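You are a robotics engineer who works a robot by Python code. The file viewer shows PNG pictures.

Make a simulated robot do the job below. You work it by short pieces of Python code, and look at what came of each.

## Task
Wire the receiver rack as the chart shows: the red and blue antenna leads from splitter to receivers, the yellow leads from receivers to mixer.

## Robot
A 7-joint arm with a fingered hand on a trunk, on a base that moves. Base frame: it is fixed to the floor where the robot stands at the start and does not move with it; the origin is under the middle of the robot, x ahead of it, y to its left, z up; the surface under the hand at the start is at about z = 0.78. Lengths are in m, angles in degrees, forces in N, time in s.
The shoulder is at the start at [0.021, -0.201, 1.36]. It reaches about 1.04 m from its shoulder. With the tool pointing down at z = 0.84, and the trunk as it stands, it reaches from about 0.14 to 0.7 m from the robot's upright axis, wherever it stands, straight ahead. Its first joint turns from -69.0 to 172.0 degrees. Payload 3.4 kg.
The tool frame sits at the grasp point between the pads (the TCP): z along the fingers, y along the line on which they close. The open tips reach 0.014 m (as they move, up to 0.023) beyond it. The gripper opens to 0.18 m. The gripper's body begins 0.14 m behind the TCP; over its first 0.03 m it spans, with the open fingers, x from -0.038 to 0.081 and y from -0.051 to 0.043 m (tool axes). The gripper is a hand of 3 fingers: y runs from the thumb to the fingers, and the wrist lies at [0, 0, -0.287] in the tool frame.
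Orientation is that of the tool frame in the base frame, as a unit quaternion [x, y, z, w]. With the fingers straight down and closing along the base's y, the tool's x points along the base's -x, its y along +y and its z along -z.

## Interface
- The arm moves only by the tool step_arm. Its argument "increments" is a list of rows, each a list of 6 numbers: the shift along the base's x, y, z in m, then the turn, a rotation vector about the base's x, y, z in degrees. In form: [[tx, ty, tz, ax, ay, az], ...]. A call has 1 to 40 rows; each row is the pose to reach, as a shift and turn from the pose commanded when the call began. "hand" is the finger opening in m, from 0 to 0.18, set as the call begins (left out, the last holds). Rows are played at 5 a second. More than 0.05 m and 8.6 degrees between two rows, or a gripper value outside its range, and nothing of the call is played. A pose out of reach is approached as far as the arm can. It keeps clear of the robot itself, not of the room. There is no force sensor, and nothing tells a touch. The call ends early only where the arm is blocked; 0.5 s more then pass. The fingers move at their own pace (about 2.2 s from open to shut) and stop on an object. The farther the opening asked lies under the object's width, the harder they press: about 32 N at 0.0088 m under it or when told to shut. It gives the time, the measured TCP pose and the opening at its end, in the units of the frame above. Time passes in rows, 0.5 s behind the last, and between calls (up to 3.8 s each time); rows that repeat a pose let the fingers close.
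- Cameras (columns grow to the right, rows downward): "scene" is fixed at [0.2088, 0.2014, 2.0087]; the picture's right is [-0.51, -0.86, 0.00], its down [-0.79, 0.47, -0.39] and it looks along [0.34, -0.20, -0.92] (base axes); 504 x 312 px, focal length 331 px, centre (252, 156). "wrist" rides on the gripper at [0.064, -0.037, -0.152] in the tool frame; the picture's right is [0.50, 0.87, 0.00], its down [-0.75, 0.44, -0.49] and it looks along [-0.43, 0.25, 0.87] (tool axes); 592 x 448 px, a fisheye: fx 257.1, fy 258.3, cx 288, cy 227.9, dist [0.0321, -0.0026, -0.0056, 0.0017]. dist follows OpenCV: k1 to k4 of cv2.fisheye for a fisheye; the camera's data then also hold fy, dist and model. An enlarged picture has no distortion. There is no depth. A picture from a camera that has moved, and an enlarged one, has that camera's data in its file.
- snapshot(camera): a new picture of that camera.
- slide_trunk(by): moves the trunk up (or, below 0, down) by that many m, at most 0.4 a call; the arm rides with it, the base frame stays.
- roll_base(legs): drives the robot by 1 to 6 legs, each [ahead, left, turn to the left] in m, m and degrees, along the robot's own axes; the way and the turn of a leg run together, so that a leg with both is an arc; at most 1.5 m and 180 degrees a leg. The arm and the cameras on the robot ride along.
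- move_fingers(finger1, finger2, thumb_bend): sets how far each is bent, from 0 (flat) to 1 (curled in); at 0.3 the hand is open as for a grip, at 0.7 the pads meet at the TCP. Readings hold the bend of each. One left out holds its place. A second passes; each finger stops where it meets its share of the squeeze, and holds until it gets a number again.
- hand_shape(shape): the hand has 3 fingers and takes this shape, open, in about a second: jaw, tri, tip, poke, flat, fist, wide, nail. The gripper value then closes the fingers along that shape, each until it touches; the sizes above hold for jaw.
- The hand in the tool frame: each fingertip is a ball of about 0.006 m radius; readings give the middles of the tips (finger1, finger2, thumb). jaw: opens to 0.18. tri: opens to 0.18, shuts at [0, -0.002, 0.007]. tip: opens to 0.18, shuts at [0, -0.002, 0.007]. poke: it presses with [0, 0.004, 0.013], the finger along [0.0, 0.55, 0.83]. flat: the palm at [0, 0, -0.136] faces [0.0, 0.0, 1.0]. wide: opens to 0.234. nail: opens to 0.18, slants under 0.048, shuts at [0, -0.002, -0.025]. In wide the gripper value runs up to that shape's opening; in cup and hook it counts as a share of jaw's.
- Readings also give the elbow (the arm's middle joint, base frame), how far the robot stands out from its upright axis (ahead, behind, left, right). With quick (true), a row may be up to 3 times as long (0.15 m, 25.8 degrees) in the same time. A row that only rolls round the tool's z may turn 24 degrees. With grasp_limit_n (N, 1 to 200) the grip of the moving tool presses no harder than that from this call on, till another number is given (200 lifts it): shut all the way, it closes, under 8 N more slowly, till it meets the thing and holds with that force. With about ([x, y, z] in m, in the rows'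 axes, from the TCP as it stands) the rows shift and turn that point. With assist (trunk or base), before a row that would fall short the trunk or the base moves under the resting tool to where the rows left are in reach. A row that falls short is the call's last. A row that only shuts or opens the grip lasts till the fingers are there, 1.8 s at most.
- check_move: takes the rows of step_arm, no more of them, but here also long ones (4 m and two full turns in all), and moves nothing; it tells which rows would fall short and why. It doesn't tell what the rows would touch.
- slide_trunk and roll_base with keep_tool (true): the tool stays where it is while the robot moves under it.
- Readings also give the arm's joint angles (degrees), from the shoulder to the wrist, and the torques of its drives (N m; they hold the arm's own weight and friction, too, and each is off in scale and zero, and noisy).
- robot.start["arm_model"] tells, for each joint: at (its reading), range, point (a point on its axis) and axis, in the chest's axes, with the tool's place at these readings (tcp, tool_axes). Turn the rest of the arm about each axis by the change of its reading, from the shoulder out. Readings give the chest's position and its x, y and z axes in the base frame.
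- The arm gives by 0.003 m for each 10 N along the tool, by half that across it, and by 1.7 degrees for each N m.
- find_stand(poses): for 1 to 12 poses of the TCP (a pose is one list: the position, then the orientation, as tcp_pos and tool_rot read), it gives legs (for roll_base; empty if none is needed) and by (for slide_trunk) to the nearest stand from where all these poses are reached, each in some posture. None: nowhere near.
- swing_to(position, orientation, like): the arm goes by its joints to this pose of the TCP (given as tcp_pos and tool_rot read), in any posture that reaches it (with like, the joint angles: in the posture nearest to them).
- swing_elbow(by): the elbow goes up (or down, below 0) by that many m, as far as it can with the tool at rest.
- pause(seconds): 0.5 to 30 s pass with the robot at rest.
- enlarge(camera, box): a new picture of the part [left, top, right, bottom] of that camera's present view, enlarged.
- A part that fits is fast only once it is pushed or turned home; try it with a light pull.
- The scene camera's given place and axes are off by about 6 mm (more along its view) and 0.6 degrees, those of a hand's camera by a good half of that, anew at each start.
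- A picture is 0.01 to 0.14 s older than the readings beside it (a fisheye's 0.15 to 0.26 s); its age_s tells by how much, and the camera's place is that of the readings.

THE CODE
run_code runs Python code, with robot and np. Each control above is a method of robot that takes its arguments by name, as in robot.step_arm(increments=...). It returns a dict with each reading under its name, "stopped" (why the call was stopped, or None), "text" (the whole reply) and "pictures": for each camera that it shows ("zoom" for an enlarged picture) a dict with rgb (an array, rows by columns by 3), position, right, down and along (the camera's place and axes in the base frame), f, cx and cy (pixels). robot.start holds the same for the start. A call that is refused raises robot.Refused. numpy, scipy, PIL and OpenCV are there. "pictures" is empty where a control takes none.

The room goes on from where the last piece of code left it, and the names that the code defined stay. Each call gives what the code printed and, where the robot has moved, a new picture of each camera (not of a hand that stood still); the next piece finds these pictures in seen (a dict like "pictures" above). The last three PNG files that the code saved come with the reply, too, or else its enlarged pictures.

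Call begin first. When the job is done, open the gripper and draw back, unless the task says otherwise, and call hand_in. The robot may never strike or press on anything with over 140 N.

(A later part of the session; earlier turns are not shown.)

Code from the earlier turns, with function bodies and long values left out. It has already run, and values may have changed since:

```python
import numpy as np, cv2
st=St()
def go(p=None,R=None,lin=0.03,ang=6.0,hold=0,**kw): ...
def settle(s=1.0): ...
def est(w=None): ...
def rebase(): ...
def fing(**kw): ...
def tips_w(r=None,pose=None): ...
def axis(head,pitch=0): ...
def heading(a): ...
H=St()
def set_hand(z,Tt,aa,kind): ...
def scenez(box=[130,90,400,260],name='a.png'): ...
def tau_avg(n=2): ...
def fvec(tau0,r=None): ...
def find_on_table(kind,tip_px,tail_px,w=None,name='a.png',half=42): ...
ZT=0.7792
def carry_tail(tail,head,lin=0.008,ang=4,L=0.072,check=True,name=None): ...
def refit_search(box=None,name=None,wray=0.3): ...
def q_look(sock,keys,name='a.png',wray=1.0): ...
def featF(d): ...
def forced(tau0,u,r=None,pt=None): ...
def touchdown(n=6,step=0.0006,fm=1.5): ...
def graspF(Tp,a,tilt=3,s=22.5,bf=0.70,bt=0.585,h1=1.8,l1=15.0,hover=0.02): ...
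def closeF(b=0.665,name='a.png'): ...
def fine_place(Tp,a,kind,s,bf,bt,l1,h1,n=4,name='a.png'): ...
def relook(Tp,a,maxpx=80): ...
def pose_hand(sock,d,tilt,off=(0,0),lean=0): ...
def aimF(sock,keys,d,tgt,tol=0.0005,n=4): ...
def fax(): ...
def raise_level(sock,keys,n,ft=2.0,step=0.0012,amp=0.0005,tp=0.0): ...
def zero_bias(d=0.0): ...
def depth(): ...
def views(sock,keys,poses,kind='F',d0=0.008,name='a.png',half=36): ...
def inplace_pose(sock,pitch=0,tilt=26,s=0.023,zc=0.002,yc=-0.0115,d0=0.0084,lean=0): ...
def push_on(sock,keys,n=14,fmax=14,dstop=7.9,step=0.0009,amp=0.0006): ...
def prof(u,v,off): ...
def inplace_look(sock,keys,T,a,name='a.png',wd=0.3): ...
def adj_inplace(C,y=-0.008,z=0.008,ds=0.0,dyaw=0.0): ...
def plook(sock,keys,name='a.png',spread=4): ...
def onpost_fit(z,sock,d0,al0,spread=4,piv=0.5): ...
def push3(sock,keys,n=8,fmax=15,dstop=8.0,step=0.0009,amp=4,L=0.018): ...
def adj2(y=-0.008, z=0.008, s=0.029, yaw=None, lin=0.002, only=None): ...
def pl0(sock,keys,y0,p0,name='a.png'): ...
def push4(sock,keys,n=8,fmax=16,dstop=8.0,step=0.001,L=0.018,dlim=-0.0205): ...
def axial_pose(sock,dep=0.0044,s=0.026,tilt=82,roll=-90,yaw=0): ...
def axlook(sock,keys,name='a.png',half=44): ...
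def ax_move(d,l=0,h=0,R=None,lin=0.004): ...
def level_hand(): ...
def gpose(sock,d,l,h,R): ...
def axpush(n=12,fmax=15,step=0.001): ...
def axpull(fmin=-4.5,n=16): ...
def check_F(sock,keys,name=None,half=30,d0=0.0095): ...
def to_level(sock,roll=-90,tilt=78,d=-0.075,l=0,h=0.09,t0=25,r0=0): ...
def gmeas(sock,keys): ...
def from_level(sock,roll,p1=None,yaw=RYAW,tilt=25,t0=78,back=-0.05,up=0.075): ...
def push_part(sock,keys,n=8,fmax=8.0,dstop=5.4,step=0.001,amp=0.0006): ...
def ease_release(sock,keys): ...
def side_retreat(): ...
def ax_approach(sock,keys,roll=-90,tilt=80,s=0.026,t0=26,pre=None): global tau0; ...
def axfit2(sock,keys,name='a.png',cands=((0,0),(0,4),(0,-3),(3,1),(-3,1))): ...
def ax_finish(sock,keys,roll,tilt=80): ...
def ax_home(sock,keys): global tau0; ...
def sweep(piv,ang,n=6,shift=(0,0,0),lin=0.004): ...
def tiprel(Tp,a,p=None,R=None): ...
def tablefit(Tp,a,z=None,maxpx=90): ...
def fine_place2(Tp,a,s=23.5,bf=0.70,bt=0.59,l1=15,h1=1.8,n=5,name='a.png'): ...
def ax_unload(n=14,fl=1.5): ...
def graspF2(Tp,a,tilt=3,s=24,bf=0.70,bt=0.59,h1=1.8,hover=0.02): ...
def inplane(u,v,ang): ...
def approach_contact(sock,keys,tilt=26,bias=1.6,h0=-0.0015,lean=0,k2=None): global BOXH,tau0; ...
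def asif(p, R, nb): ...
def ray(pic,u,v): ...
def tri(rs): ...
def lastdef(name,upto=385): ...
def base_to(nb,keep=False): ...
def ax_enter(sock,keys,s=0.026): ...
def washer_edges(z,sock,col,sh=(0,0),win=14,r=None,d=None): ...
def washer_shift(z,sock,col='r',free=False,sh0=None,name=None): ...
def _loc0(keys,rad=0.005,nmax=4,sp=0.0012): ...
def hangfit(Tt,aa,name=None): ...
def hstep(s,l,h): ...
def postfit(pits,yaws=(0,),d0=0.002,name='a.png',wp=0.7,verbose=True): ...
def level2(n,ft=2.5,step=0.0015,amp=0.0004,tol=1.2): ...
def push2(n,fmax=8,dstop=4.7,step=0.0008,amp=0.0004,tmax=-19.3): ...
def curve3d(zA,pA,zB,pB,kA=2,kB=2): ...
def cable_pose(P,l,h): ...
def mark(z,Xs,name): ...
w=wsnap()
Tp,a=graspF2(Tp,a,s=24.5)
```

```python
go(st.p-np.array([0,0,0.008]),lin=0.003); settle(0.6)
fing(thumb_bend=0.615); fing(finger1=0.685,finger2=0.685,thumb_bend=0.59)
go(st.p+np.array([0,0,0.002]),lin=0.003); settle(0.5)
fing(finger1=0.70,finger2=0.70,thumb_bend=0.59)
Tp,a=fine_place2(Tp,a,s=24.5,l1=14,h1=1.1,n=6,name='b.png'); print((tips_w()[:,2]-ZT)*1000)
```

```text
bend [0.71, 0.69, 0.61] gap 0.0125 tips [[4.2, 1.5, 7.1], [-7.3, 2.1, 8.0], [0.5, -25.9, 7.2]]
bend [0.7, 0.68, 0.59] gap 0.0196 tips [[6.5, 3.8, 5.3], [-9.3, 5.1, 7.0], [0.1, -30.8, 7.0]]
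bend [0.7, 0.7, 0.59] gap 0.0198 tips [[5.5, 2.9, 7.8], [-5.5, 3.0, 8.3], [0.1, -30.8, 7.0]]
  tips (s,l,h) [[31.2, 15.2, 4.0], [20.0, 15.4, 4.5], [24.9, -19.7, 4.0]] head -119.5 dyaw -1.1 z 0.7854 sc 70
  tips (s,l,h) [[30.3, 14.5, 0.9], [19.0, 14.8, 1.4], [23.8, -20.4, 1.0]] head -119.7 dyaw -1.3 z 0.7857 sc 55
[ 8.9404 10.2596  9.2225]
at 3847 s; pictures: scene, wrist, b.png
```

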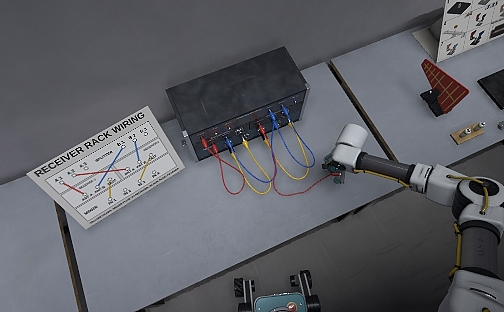

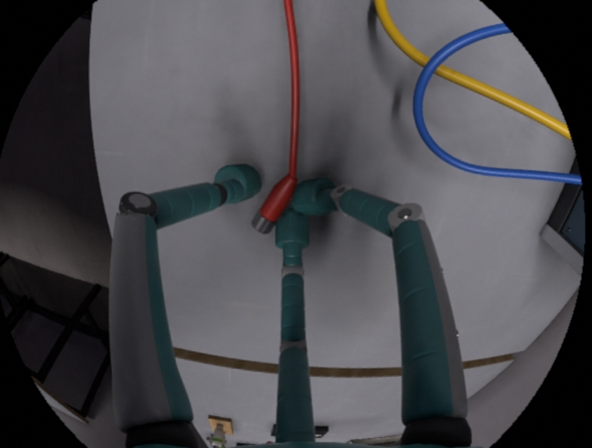

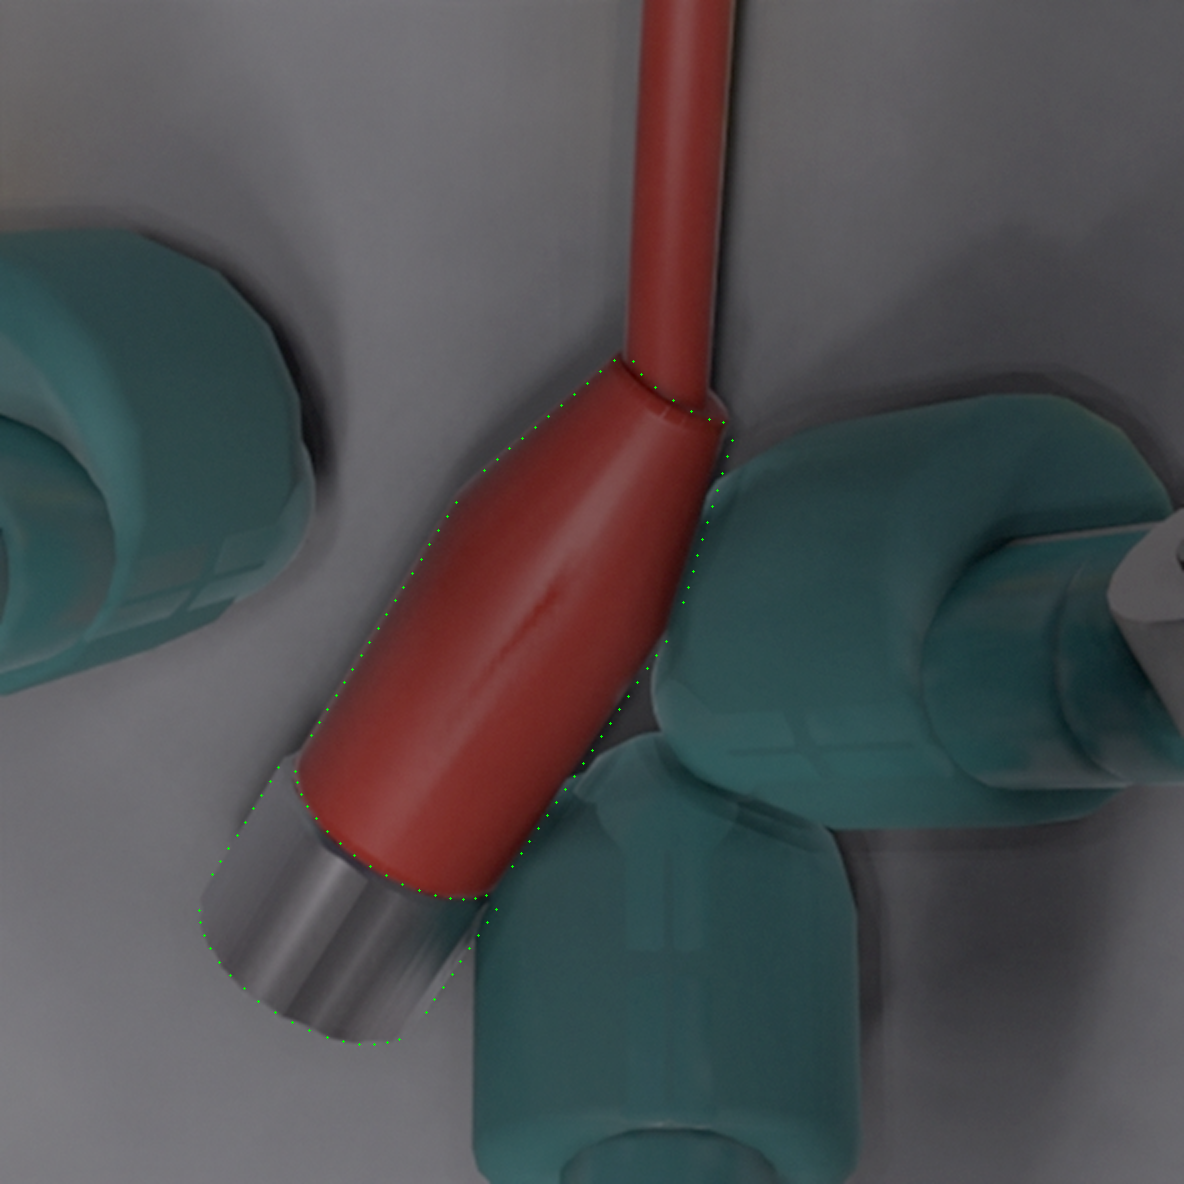

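```python
print(st.p, est()[0])
go(st.p-np.array([0,0,0.0006]),lin=0.003); settle(0.6)
closeF(0.65)
```

```text
[ 0.4309 -0.3     0.7942] [ 0.4302 -0.3004  0.7949]
bend [0.7, 0.7, 0.6] gap 0.0165 tips [[4.8, 4.2, 6.6], [-5.9, 2.5, 8.1], [0.6, -26.6, 7.0]]
bend [0.7, 0.7, 0.63] gap 0.0083 tips [[5.2, 3.4, 7.4], [-5.4, 2.2, 7.2], [0.2, -20.2, 5.6]]
[0.69, 0.7, 0.66] [[0.0059, 0.0038, 0.0075], [-0.0047, 0.0038, 0.0084], [-0.0005, -0.0201, 0.0098]]
  score 47 in tool: tip [-25.1  -8.4  12.6] axis [-1.    -0.003  0.029] moved [-0.9  3.6  2.9] turned 2.1
  height 11.1 head -118.5 pitch 1.3 z at grip 11.8
at 3853 s; pictures: scene, wrist, a.png
```

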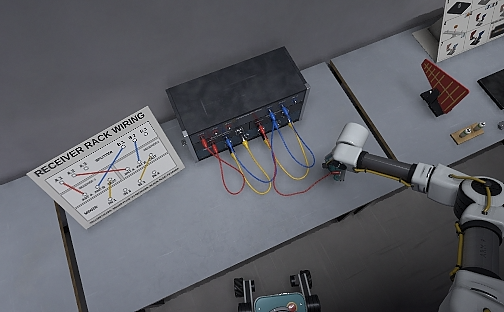

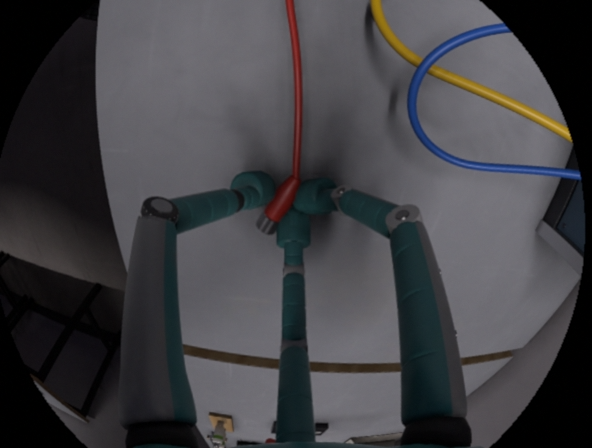

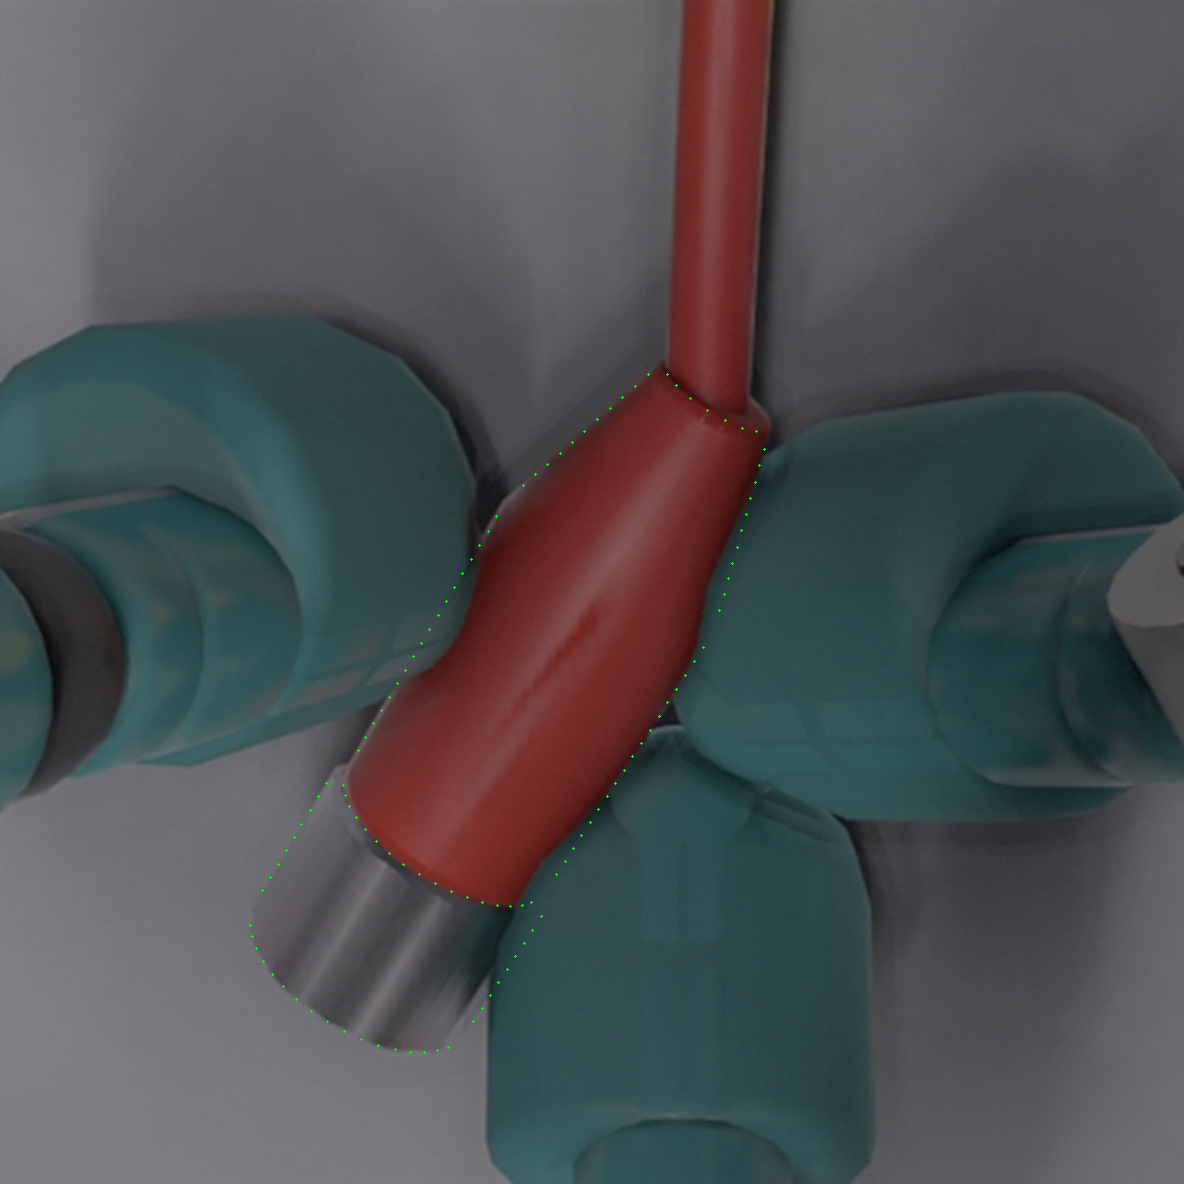

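```python
def setdown(dz=0.0065):
    go(st.p-np.array([0,0,dz]),lin=0.003); settle(0.6)
    fing(thumb_bend=0.615); fing(finger1=0.685,finger2=0.685,thumb_bend=0.58)
    go(st.p+np.array([0,0,0.02]),lin=0.004); settle(0.5)
    fing(finger1=0.62,finger2=0.62,thumb_bend=0.55); fing(finger1=0.70,finger2=0.70,thumb_bend=0.59)
setdown(); rebase()
t0=tau_avg(3)
Tp,a=fine_place2(Tp,a,s=24.5,l1=15,h1=1.8,n=6,name='b.png'); print((tips_w()[:,2]-ZT)*1000, est()[0], fvec(t0).round(1))
```

```text
bend [0.7, 0.7, 0.61] gap 0.0158 tips [[6.6, 3.5, 7.1], [-6.0, 3.8, 6.9], [-0.1, -26.7, 7.9]]
bend [0.68, 0.68, 0.57] gap 0.0276 tips [[9.4, 5.5, 6.9], [-9.8, 4.5, 7.6], [-0.2, -35.8, 9.0]]
bend [0.62, 0.62, 0.55] gap 0.0413 tips [[21.2, 12.7, 7.1], [-21.5, 11.4, 8.0], [0.4, -39.5, 7.7]]
bend [0.7, 0.7, 0.59] gap 0.0206 tips [[6.0, 4.3, 7.6], [-6.7, 1.9, 8.3], [-0.2, -30.2, 7.8]]
  tips (s,l,h) [[31.2, 13.0, 21.0], [20.0, 13.1, 21.6], [25.4, -21.9, 21.1]] head -118.8 dyaw -0.4 z 0.7853 sc 87
  tips (s,l,h) [[31.0, 15.0, 7.7], [19.8, 15.1, 8.3], [25.1, -20.0, 7.9]] head -118.9 dyaw -0.5 z 0.7853 sc 87
  tips (s,l,h) [[30.2, 14.9, 3.4], [19.0, 15.0, 4.0], [24.3, -20.1, 3.5]] head -118.9 dyaw -0.5 z 0.7856 sc 70
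  tips (s,l,h) [[30.5, 15.0, 2.9], [19.2, 15.1, 3.5], [24.5, -20.0, 3.1]] head -118.9 dyaw -0.5 z 0.7855 sc 69
  tips (s,l,h) [[29.3, 14.9, 1.4], [18.0, 15.1, 1.9], [23.2, -20.0, 1.5]] head -119.1 dyaw -0.7 z 0.7858 sc 54
[7.0422 7.3677 6.1226] [ 0.4307 -0.3023  0.7941] [-0.6 -0.3 -3.2]
at 3869 s; pictures: scene, wrist, b.png
```

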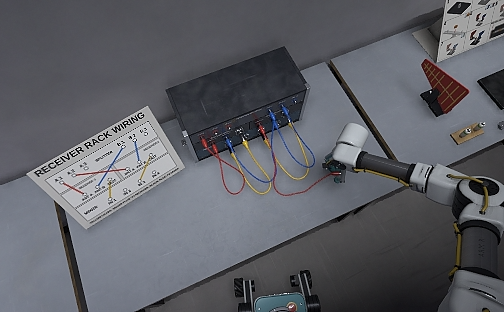

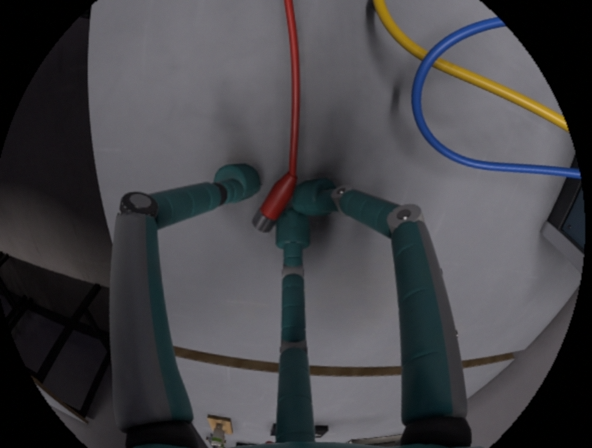

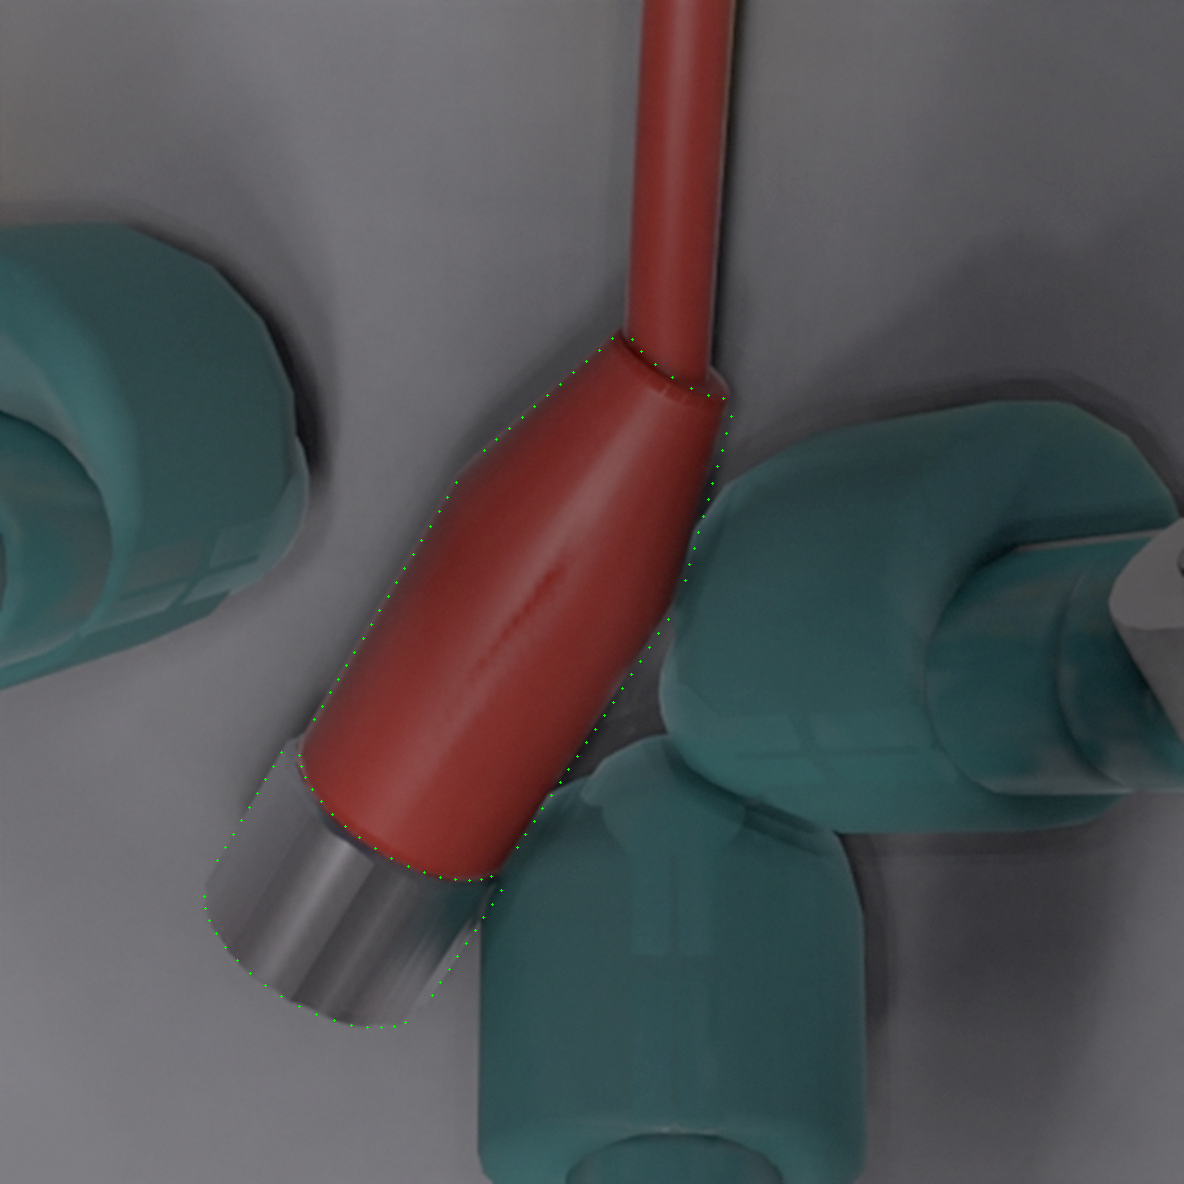

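```python
go(st.p+np.array([0,0,0.0012])-axis(heading(a))*0.0010,lin=0.003); settle(0.8)
print(fvec(t0).round(1), est()[0])
z,Tp,a,sc=tablefit(Tp,a); set_hand(z,Tp,a,'F'); print(sc,(H.Tt*1000).round(1))
closeF(0.65)
```

```text
[-0.3 -0.  -2.3] [ 0.4324 -0.3015  0.795 ]
56.05273 [-24.6 -12.3  10.4]
bend [0.7, 0.7, 0.61] gap 0.0134 tips [[5.1, 1.8, 6.3], [-6.5, 2.8, 7.1], [-0.9, -25.7, 7.3]]
bend [0.71, 0.71, 0.61] gap 0.0079 tips [[5.8, -1.6, 6.3], [-4.9, -2.8, 6.8], [-0.4, -24.7, 5.7]]
[0.71, 0.71, 0.6] [[0.0058, -0.0037, 0.0056], [-0.0049, -0.0028, 0.0068], [0.0, -0.025, 0.0063]]
  score 46 in tool: tip [-24.4 -13.7  10.6] axis [-0.996  0.013  0.093] moved [ 0.2 -1.4  0.2] turned 2.6
  height 13.9 head -117.6 pitch -2.3 z at grip 8.3
at 3875 s; pictures: scene, wrist, a.png
```

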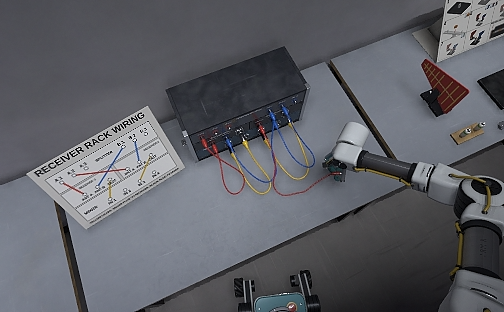

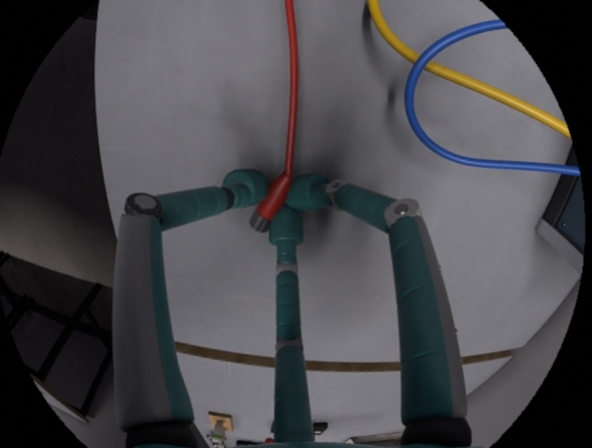

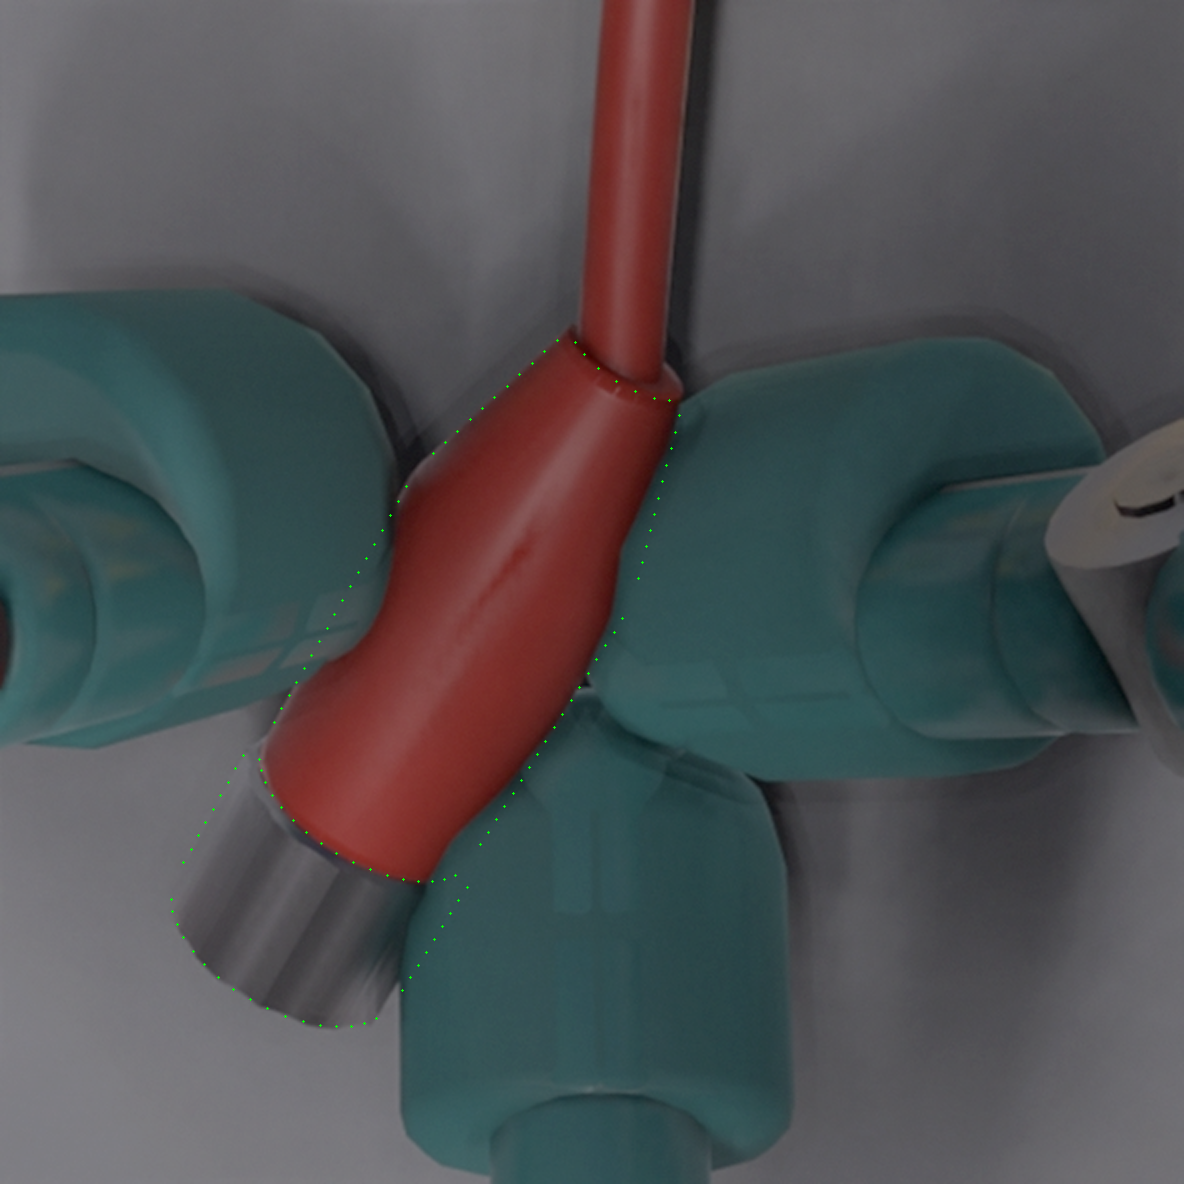

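```python
setdown(0.0075); rebase()
t0=tau_avg(3)
Tp,a=fine_place2(Tp,a,s=24.5,l1=14.5,h1=3.1,n=6,name='b.png'); print((tips_w()[:,2]-ZT)*1000, est()[0], fvec(t0).round(1))
print((np.array(st.r['fingertips'])*1000).round(1).tolist(), st.r['finger_gap'])
```

```text
bend [0.7, 0.7, 0.61] gap 0.017 tips [[6.0, 5.3, 7.9], [-6.5, 4.1, 7.2], [-0.3, -27.6, 6.8]]
bend [0.68, 0.68, 0.57] gap 0.0277 tips [[9.5, 4.6, 8.0], [-8.7, 7.1, 7.4], [0.2, -35.5, 7.7]]
bend [0.62, 0.62, 0.55] gap 0.0413 tips [[22.2, 12.5, 8.0], [-20.9, 12.0, 7.4], [-0.3, -39.7, 8.0]]
bend [0.69, 0.7, 0.59] gap 0.0206 tips [[6.2, 3.9, 7.8], [-5.9, 3.8, 8.4], [-0.4, -30.7, 8.5]]
  tips (s,l,h) [[29.2, 17.6, 20.7], [17.9, 17.1, 21.3], [25.1, -17.6, 20.9]] head -115.8 dyaw 2.6 z 0.7856 sc 85
  tips (s,l,h) [[30.8, 13.3, 10.7], [19.5, 13.3, 11.3], [25.1, -21.7, 10.9]] head -115.9 dyaw -0.1 z 0.7853 sc 81
  tips (s,l,h) [[29.8, 14.9, 2.3], [18.5, 15.0, 2.8], [23.9, -20.1, 2.5]] head -116.2 dyaw -0.3 z 0.7856 sc 61
  tips (s,l,h) [[31.1, 14.4, 4.7], [19.9, 14.4, 5.2], [25.5, -20.6, 4.8]] head -115.9 dyaw -0.0 z 0.7852 sc 65
  tips (s,l,h) [[29.0, 14.5, 3.6], [17.8, 14.5, 4.2], [23.4, -20.5, 3.8]] head -116.0 dyaw -0.1 z 0.7854 sc 67
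[7.5032 7.5272 7.0351] [ 0.429  -0.3014  0.7957] [0.1 0.2 0.3]
[[6.2, 3.9, 7.8], [-5.9, 3.8, 8.4], [-0.4, -30.7, 8.5]] 0.0206
at 3893 s; pictures: scene, wrist, b.png
```

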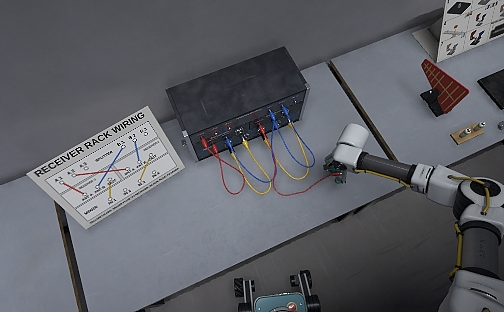

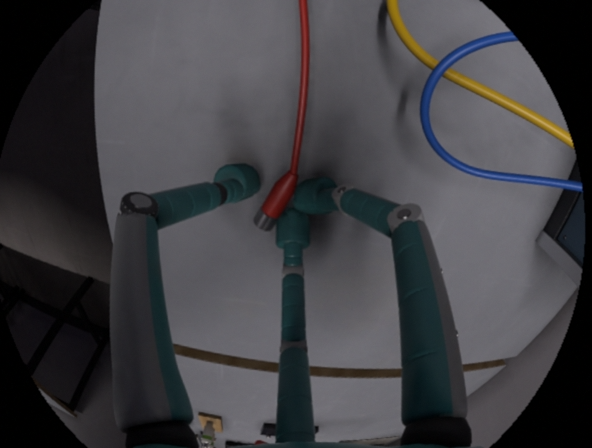

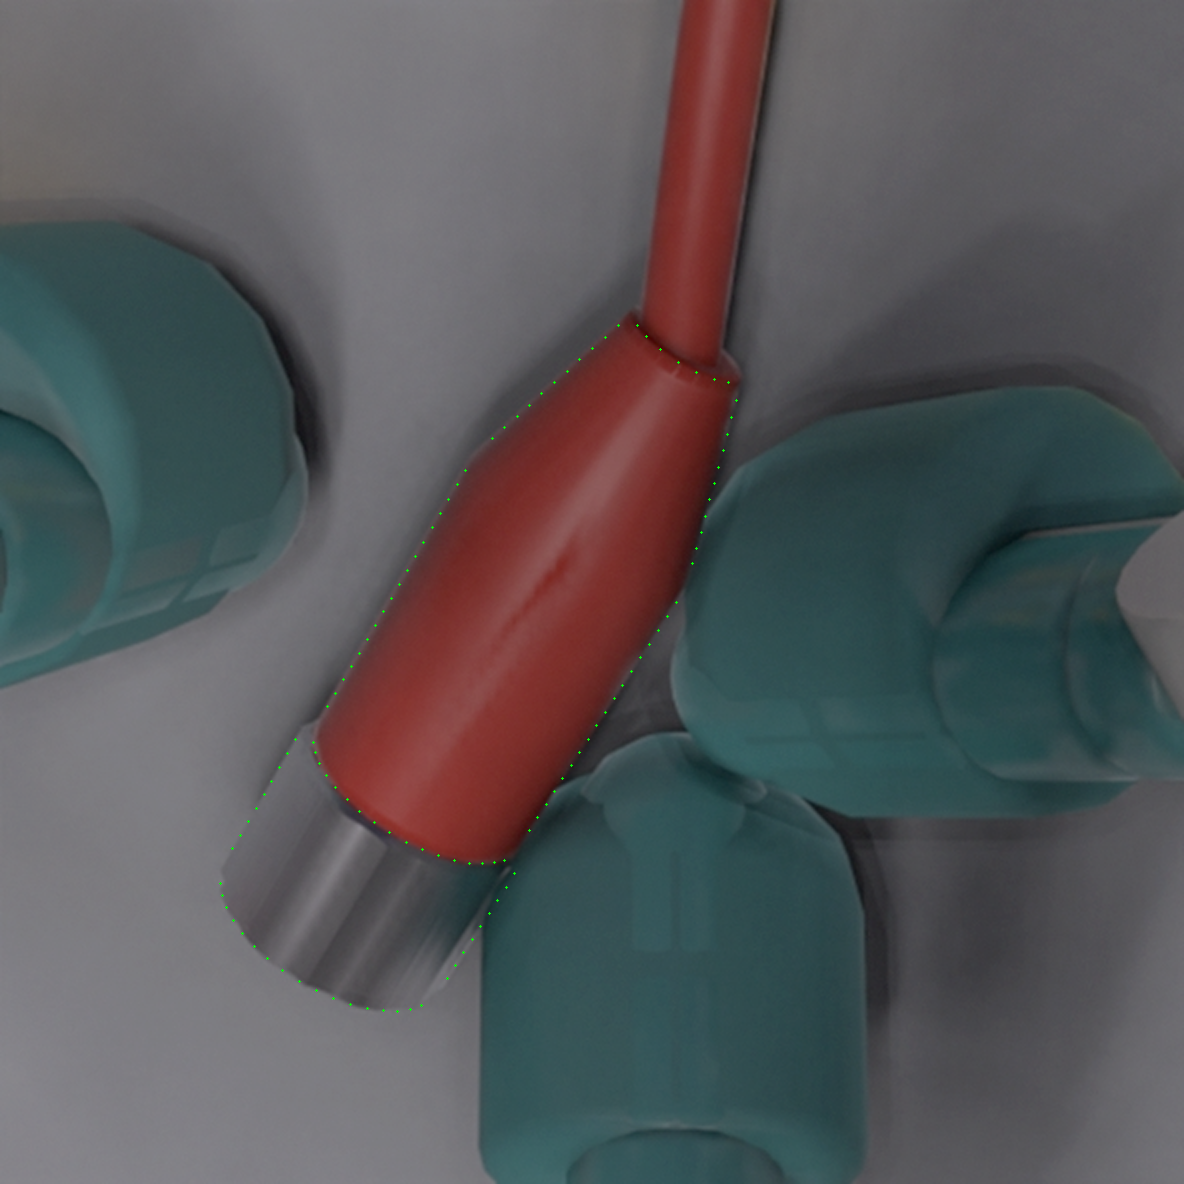

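```python
go(st.p-np.array([0,0,0.0005])-axis(heading(a))*0.0011,lin=0.003); settle(0.8)
print(fvec(t0).round(1), est()[0])
z,Tp,a,sc=tablefit(Tp,a); set_hand(z,Tp,a,'F'); print(sc,(H.Tt*1000).round(1))
closeF(0.65)
```

```text
[ 0.   0.  -0.3] [ 0.4297 -0.3004  0.7954]
55.389675 [-24.  -11.7  11.2]
bend [0.7, 0.7, 0.61] gap 0.0151 tips [[6.5, 3.0, 6.3], [-6.7, 3.4, 7.5], [0.3, -25.8, 7.2]]
bend [0.7, 0.7, 0.64] gap 0.0082 tips [[6.0, 4.3, 6.2], [-5.9, 4.1, 7.6], [-0.4, -19.0, 7.1]]
[0.7, 0.7, 0.64] [[0.006, 0.0043, 0.0062], [-0.0059, 0.0041, 0.0076], [-0.0004, -0.019, 0.0071]]
  score 49 in tool: tip [-24.5  -8.   11.6] axis [-0.999 -0.01   0.033] moved [-0.5  3.7  0.4] turned 1.2
  height 14.4 head -116.3 pitch 1.0 z at grip 10.8
at 3899 s; pictures: scene, wrist, a.png
```

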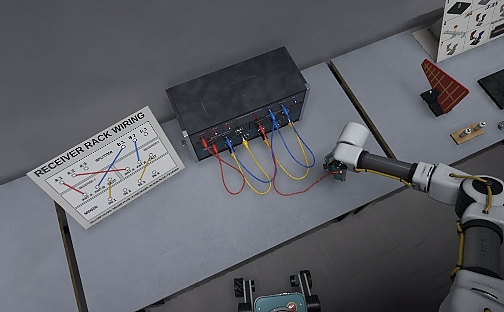

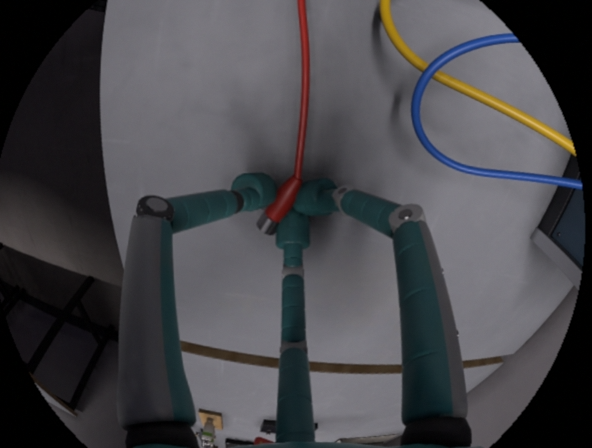

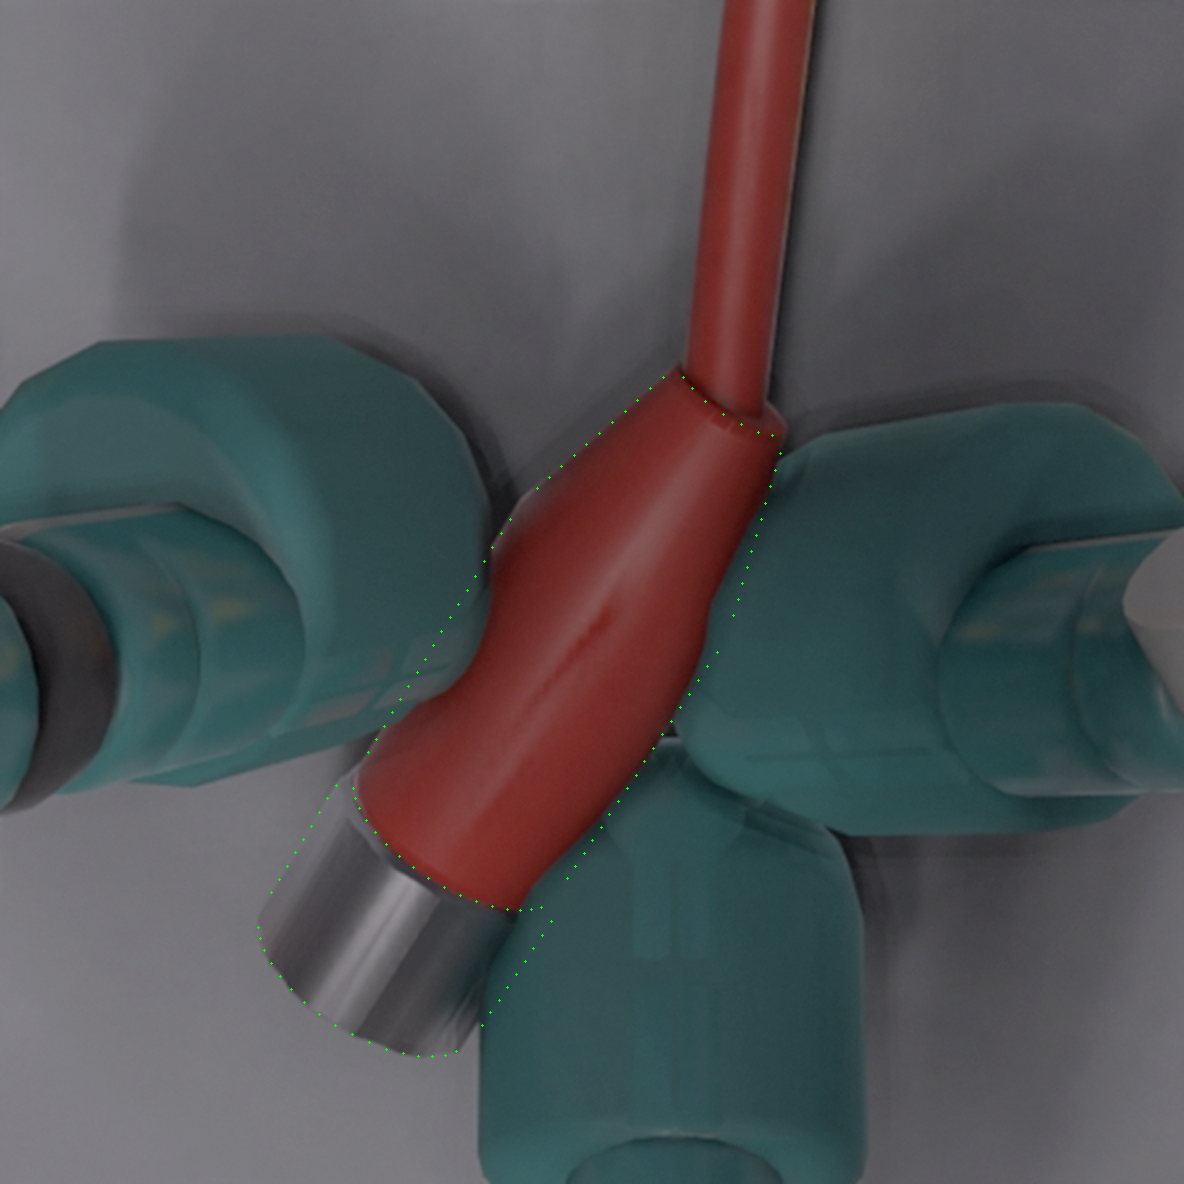

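```python
ok=carry_tail([0.425,-0.275,ZT+0.05],-105,L=0.044,lin=0.006,name='a.png')
if ok: ok=carry_tail([0.405,-0.265,ZT+0.12],-80,L=0.044,lin=0.008,name='a.png')
if ok: ok=carry_tail([0.385,-0.17,ZT+0.20],-70,L=0.044,lin=0.008,name='a.png')
z=scenez([230,100,350,210],'c.png')
```

```text
score 60 in tool: tip [-24.7  -7.9  11.8] axis [-1.    -0.011  0.027] moved [-0.2  0.1  0.2] turned 0.4
  bend [0.7, 0.7, 0.64] 0.0082 q [  68.   43. -100.   94.   68.  -69.   46.]
  score 58 in tool: tip [-24.3  -8.   11.1] axis [-0.999 -0.007  0.034] moved [ 0.4 -0.1 -0.7] turned 0.5
  bend [0.7, 0.7, 0.64] 0.0082 q [  75.   49. -101.  106.   70.  -73.   26.]
  score 60 in tool: tip [-24.1  -8.1  10.8] axis [-0.999 -0.009  0.031] moved [ 0.1 -0.1 -0.3] turned 0.2
  bend [0.7, 0.7, 0.64] 0.0082 q [ 81.  48. -99. 122.  74. -81.  32.]
at 3909 s; pictures: scene, wrist, a.png, c.png
```

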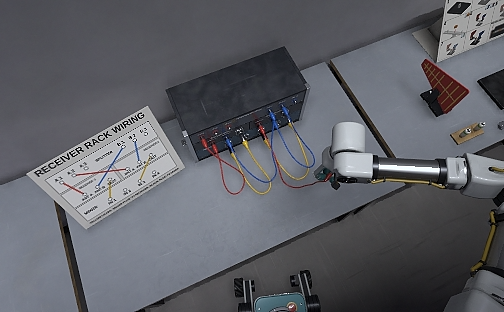

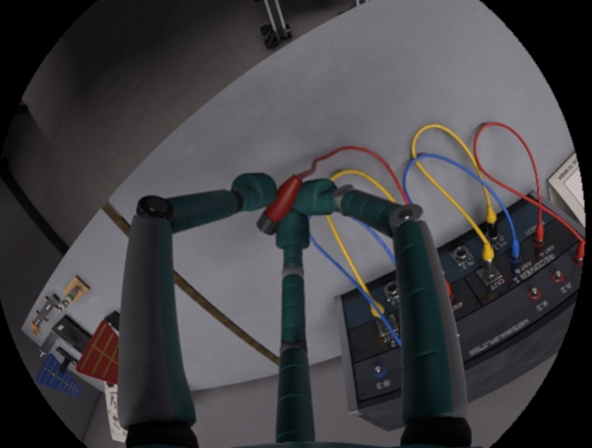

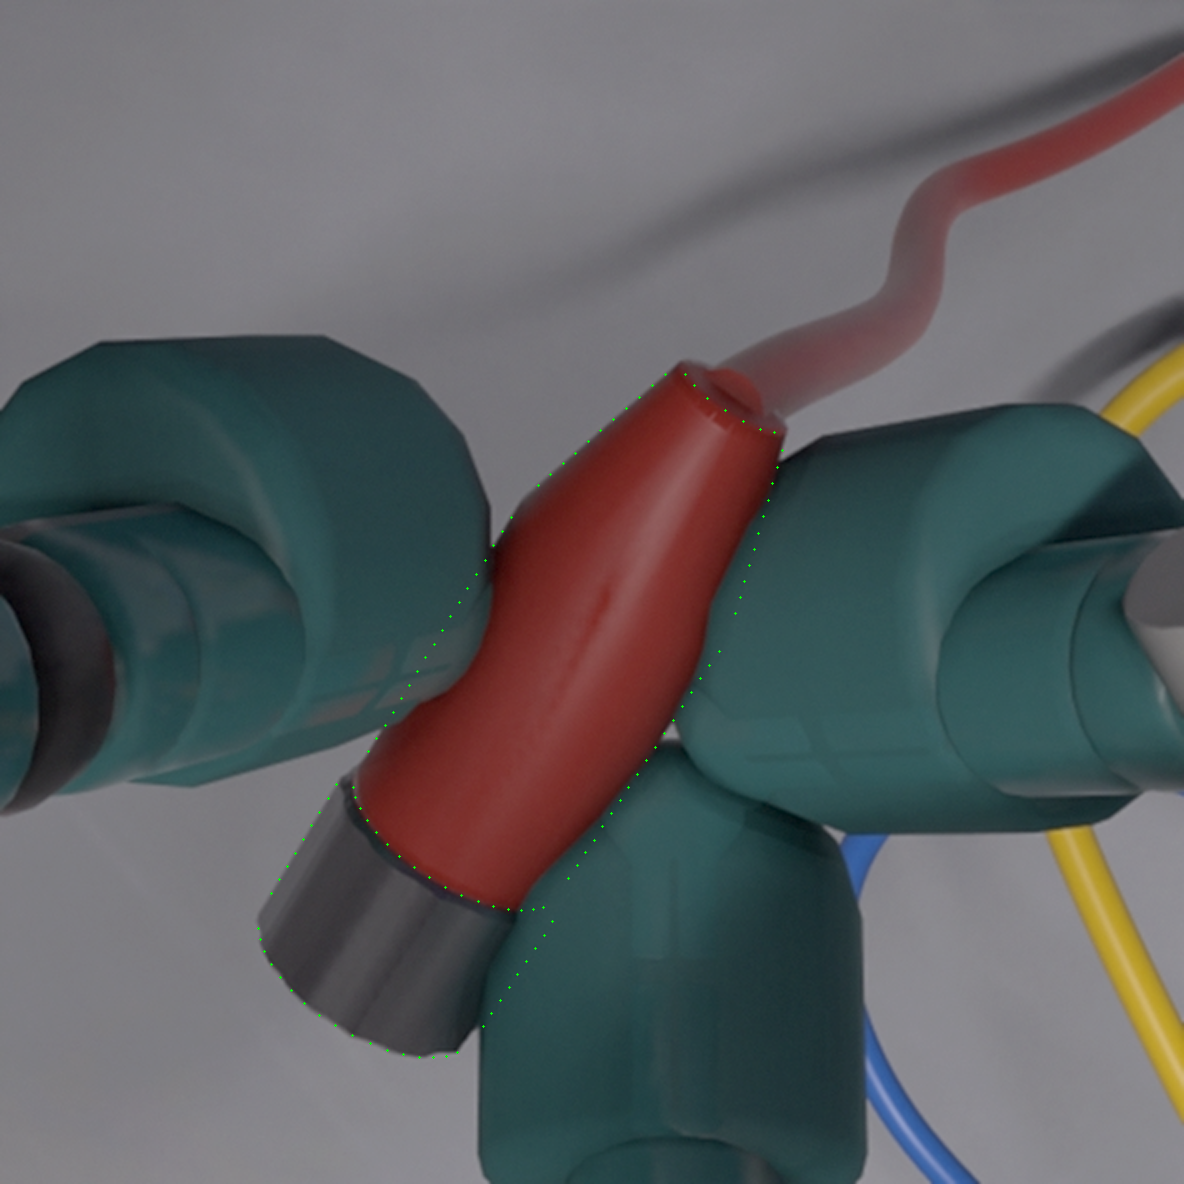

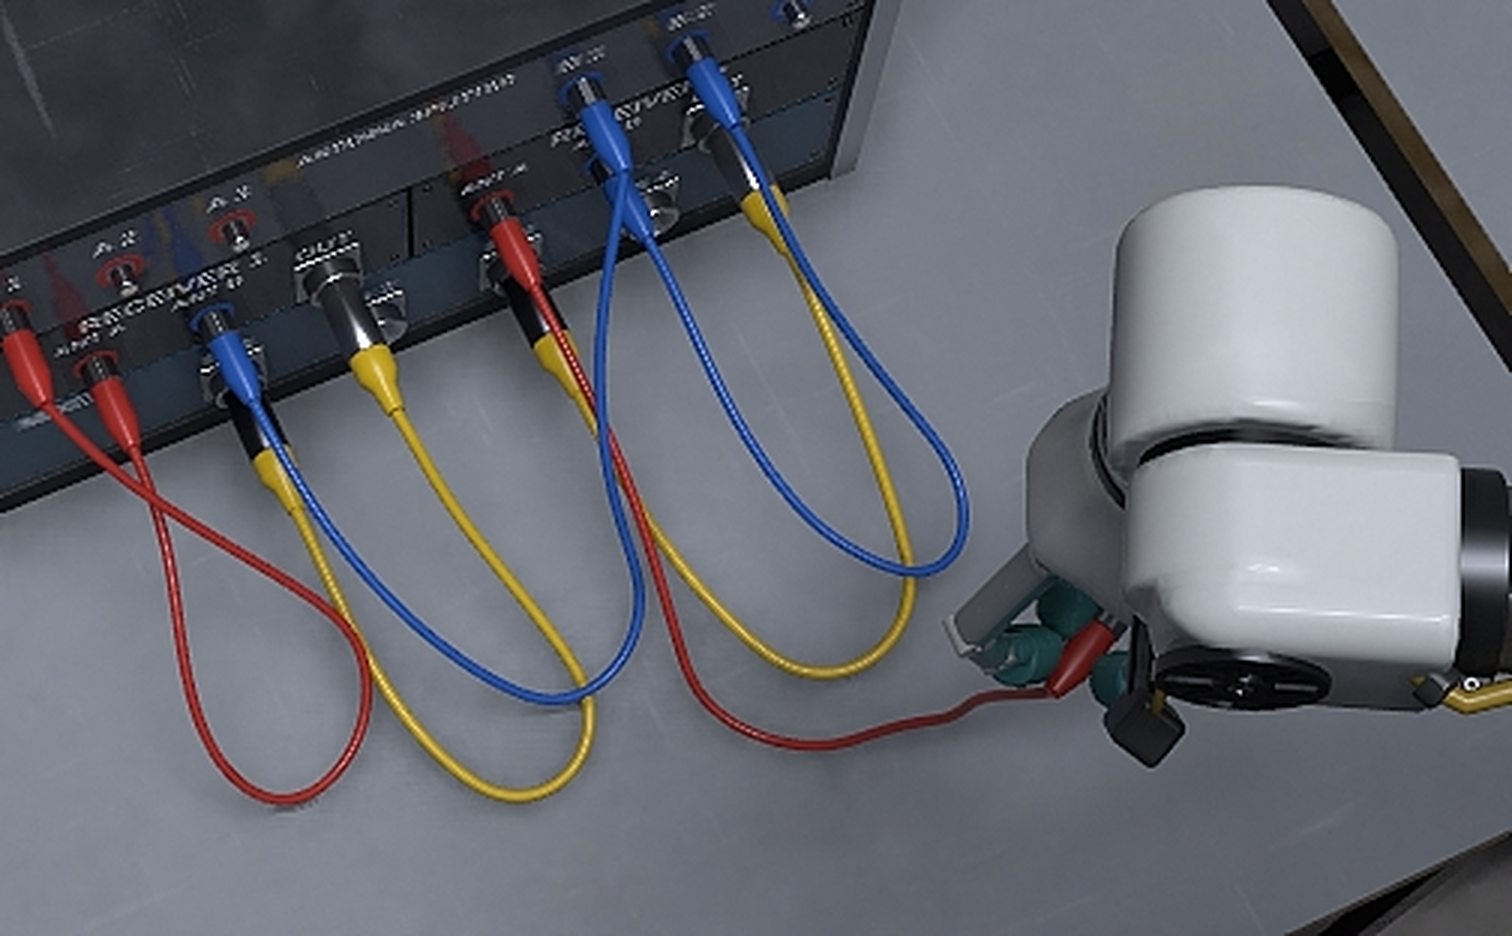

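```python
ok=carry_tail([0.385,-0.06,ZT+0.22],-50,L=0.044,lin=0.008,name='a.png')
if ok: ok=carry_tail([0.45,0.03,ZT+0.235],-25,L=0.044,lin=0.008,name='a.png')
z=scenez([215,100,335,210],'b.png')
if ok: ok=carry_tail([0.55,0.05,ZT+0.23],-10,L=0.044,lin=0.008,name='a.png')
z=scenez([200,95,320,205],'c.png')
```

```text
score 58 in tool: tip [-24.2  -8.1  10.9] axis [-1.    -0.011  0.026] moved [-0.1 -0.   0.1] turned 0.3
  bend [0.7, 0.7, 0.64] 0.0082 q [ 82.  36. -99. 127.  74. -84.  27.]
  score 59 in tool: tip [-24.2  -8.1  10.8] axis [-1.    -0.01   0.027] moved [ 0.  -0.  -0.1] turned 0.1
  bend [0.7, 0.7, 0.64] 0.0082 q [ 84.  19. -98. 115.  78. -84.   6.]
  score 51 in tool: tip [-24.3  -8.1  11. ] axis [-1.    -0.01   0.018] moved [-0.2  0.1  0.2] turned 0.5
  bend [0.7, 0.7, 0.64] 0.0082 q [ 85.   7. -97.  92.  82. -81. -19.]
at 3921 s; pictures: scene, wrist, b.png, a.png, c.png
```

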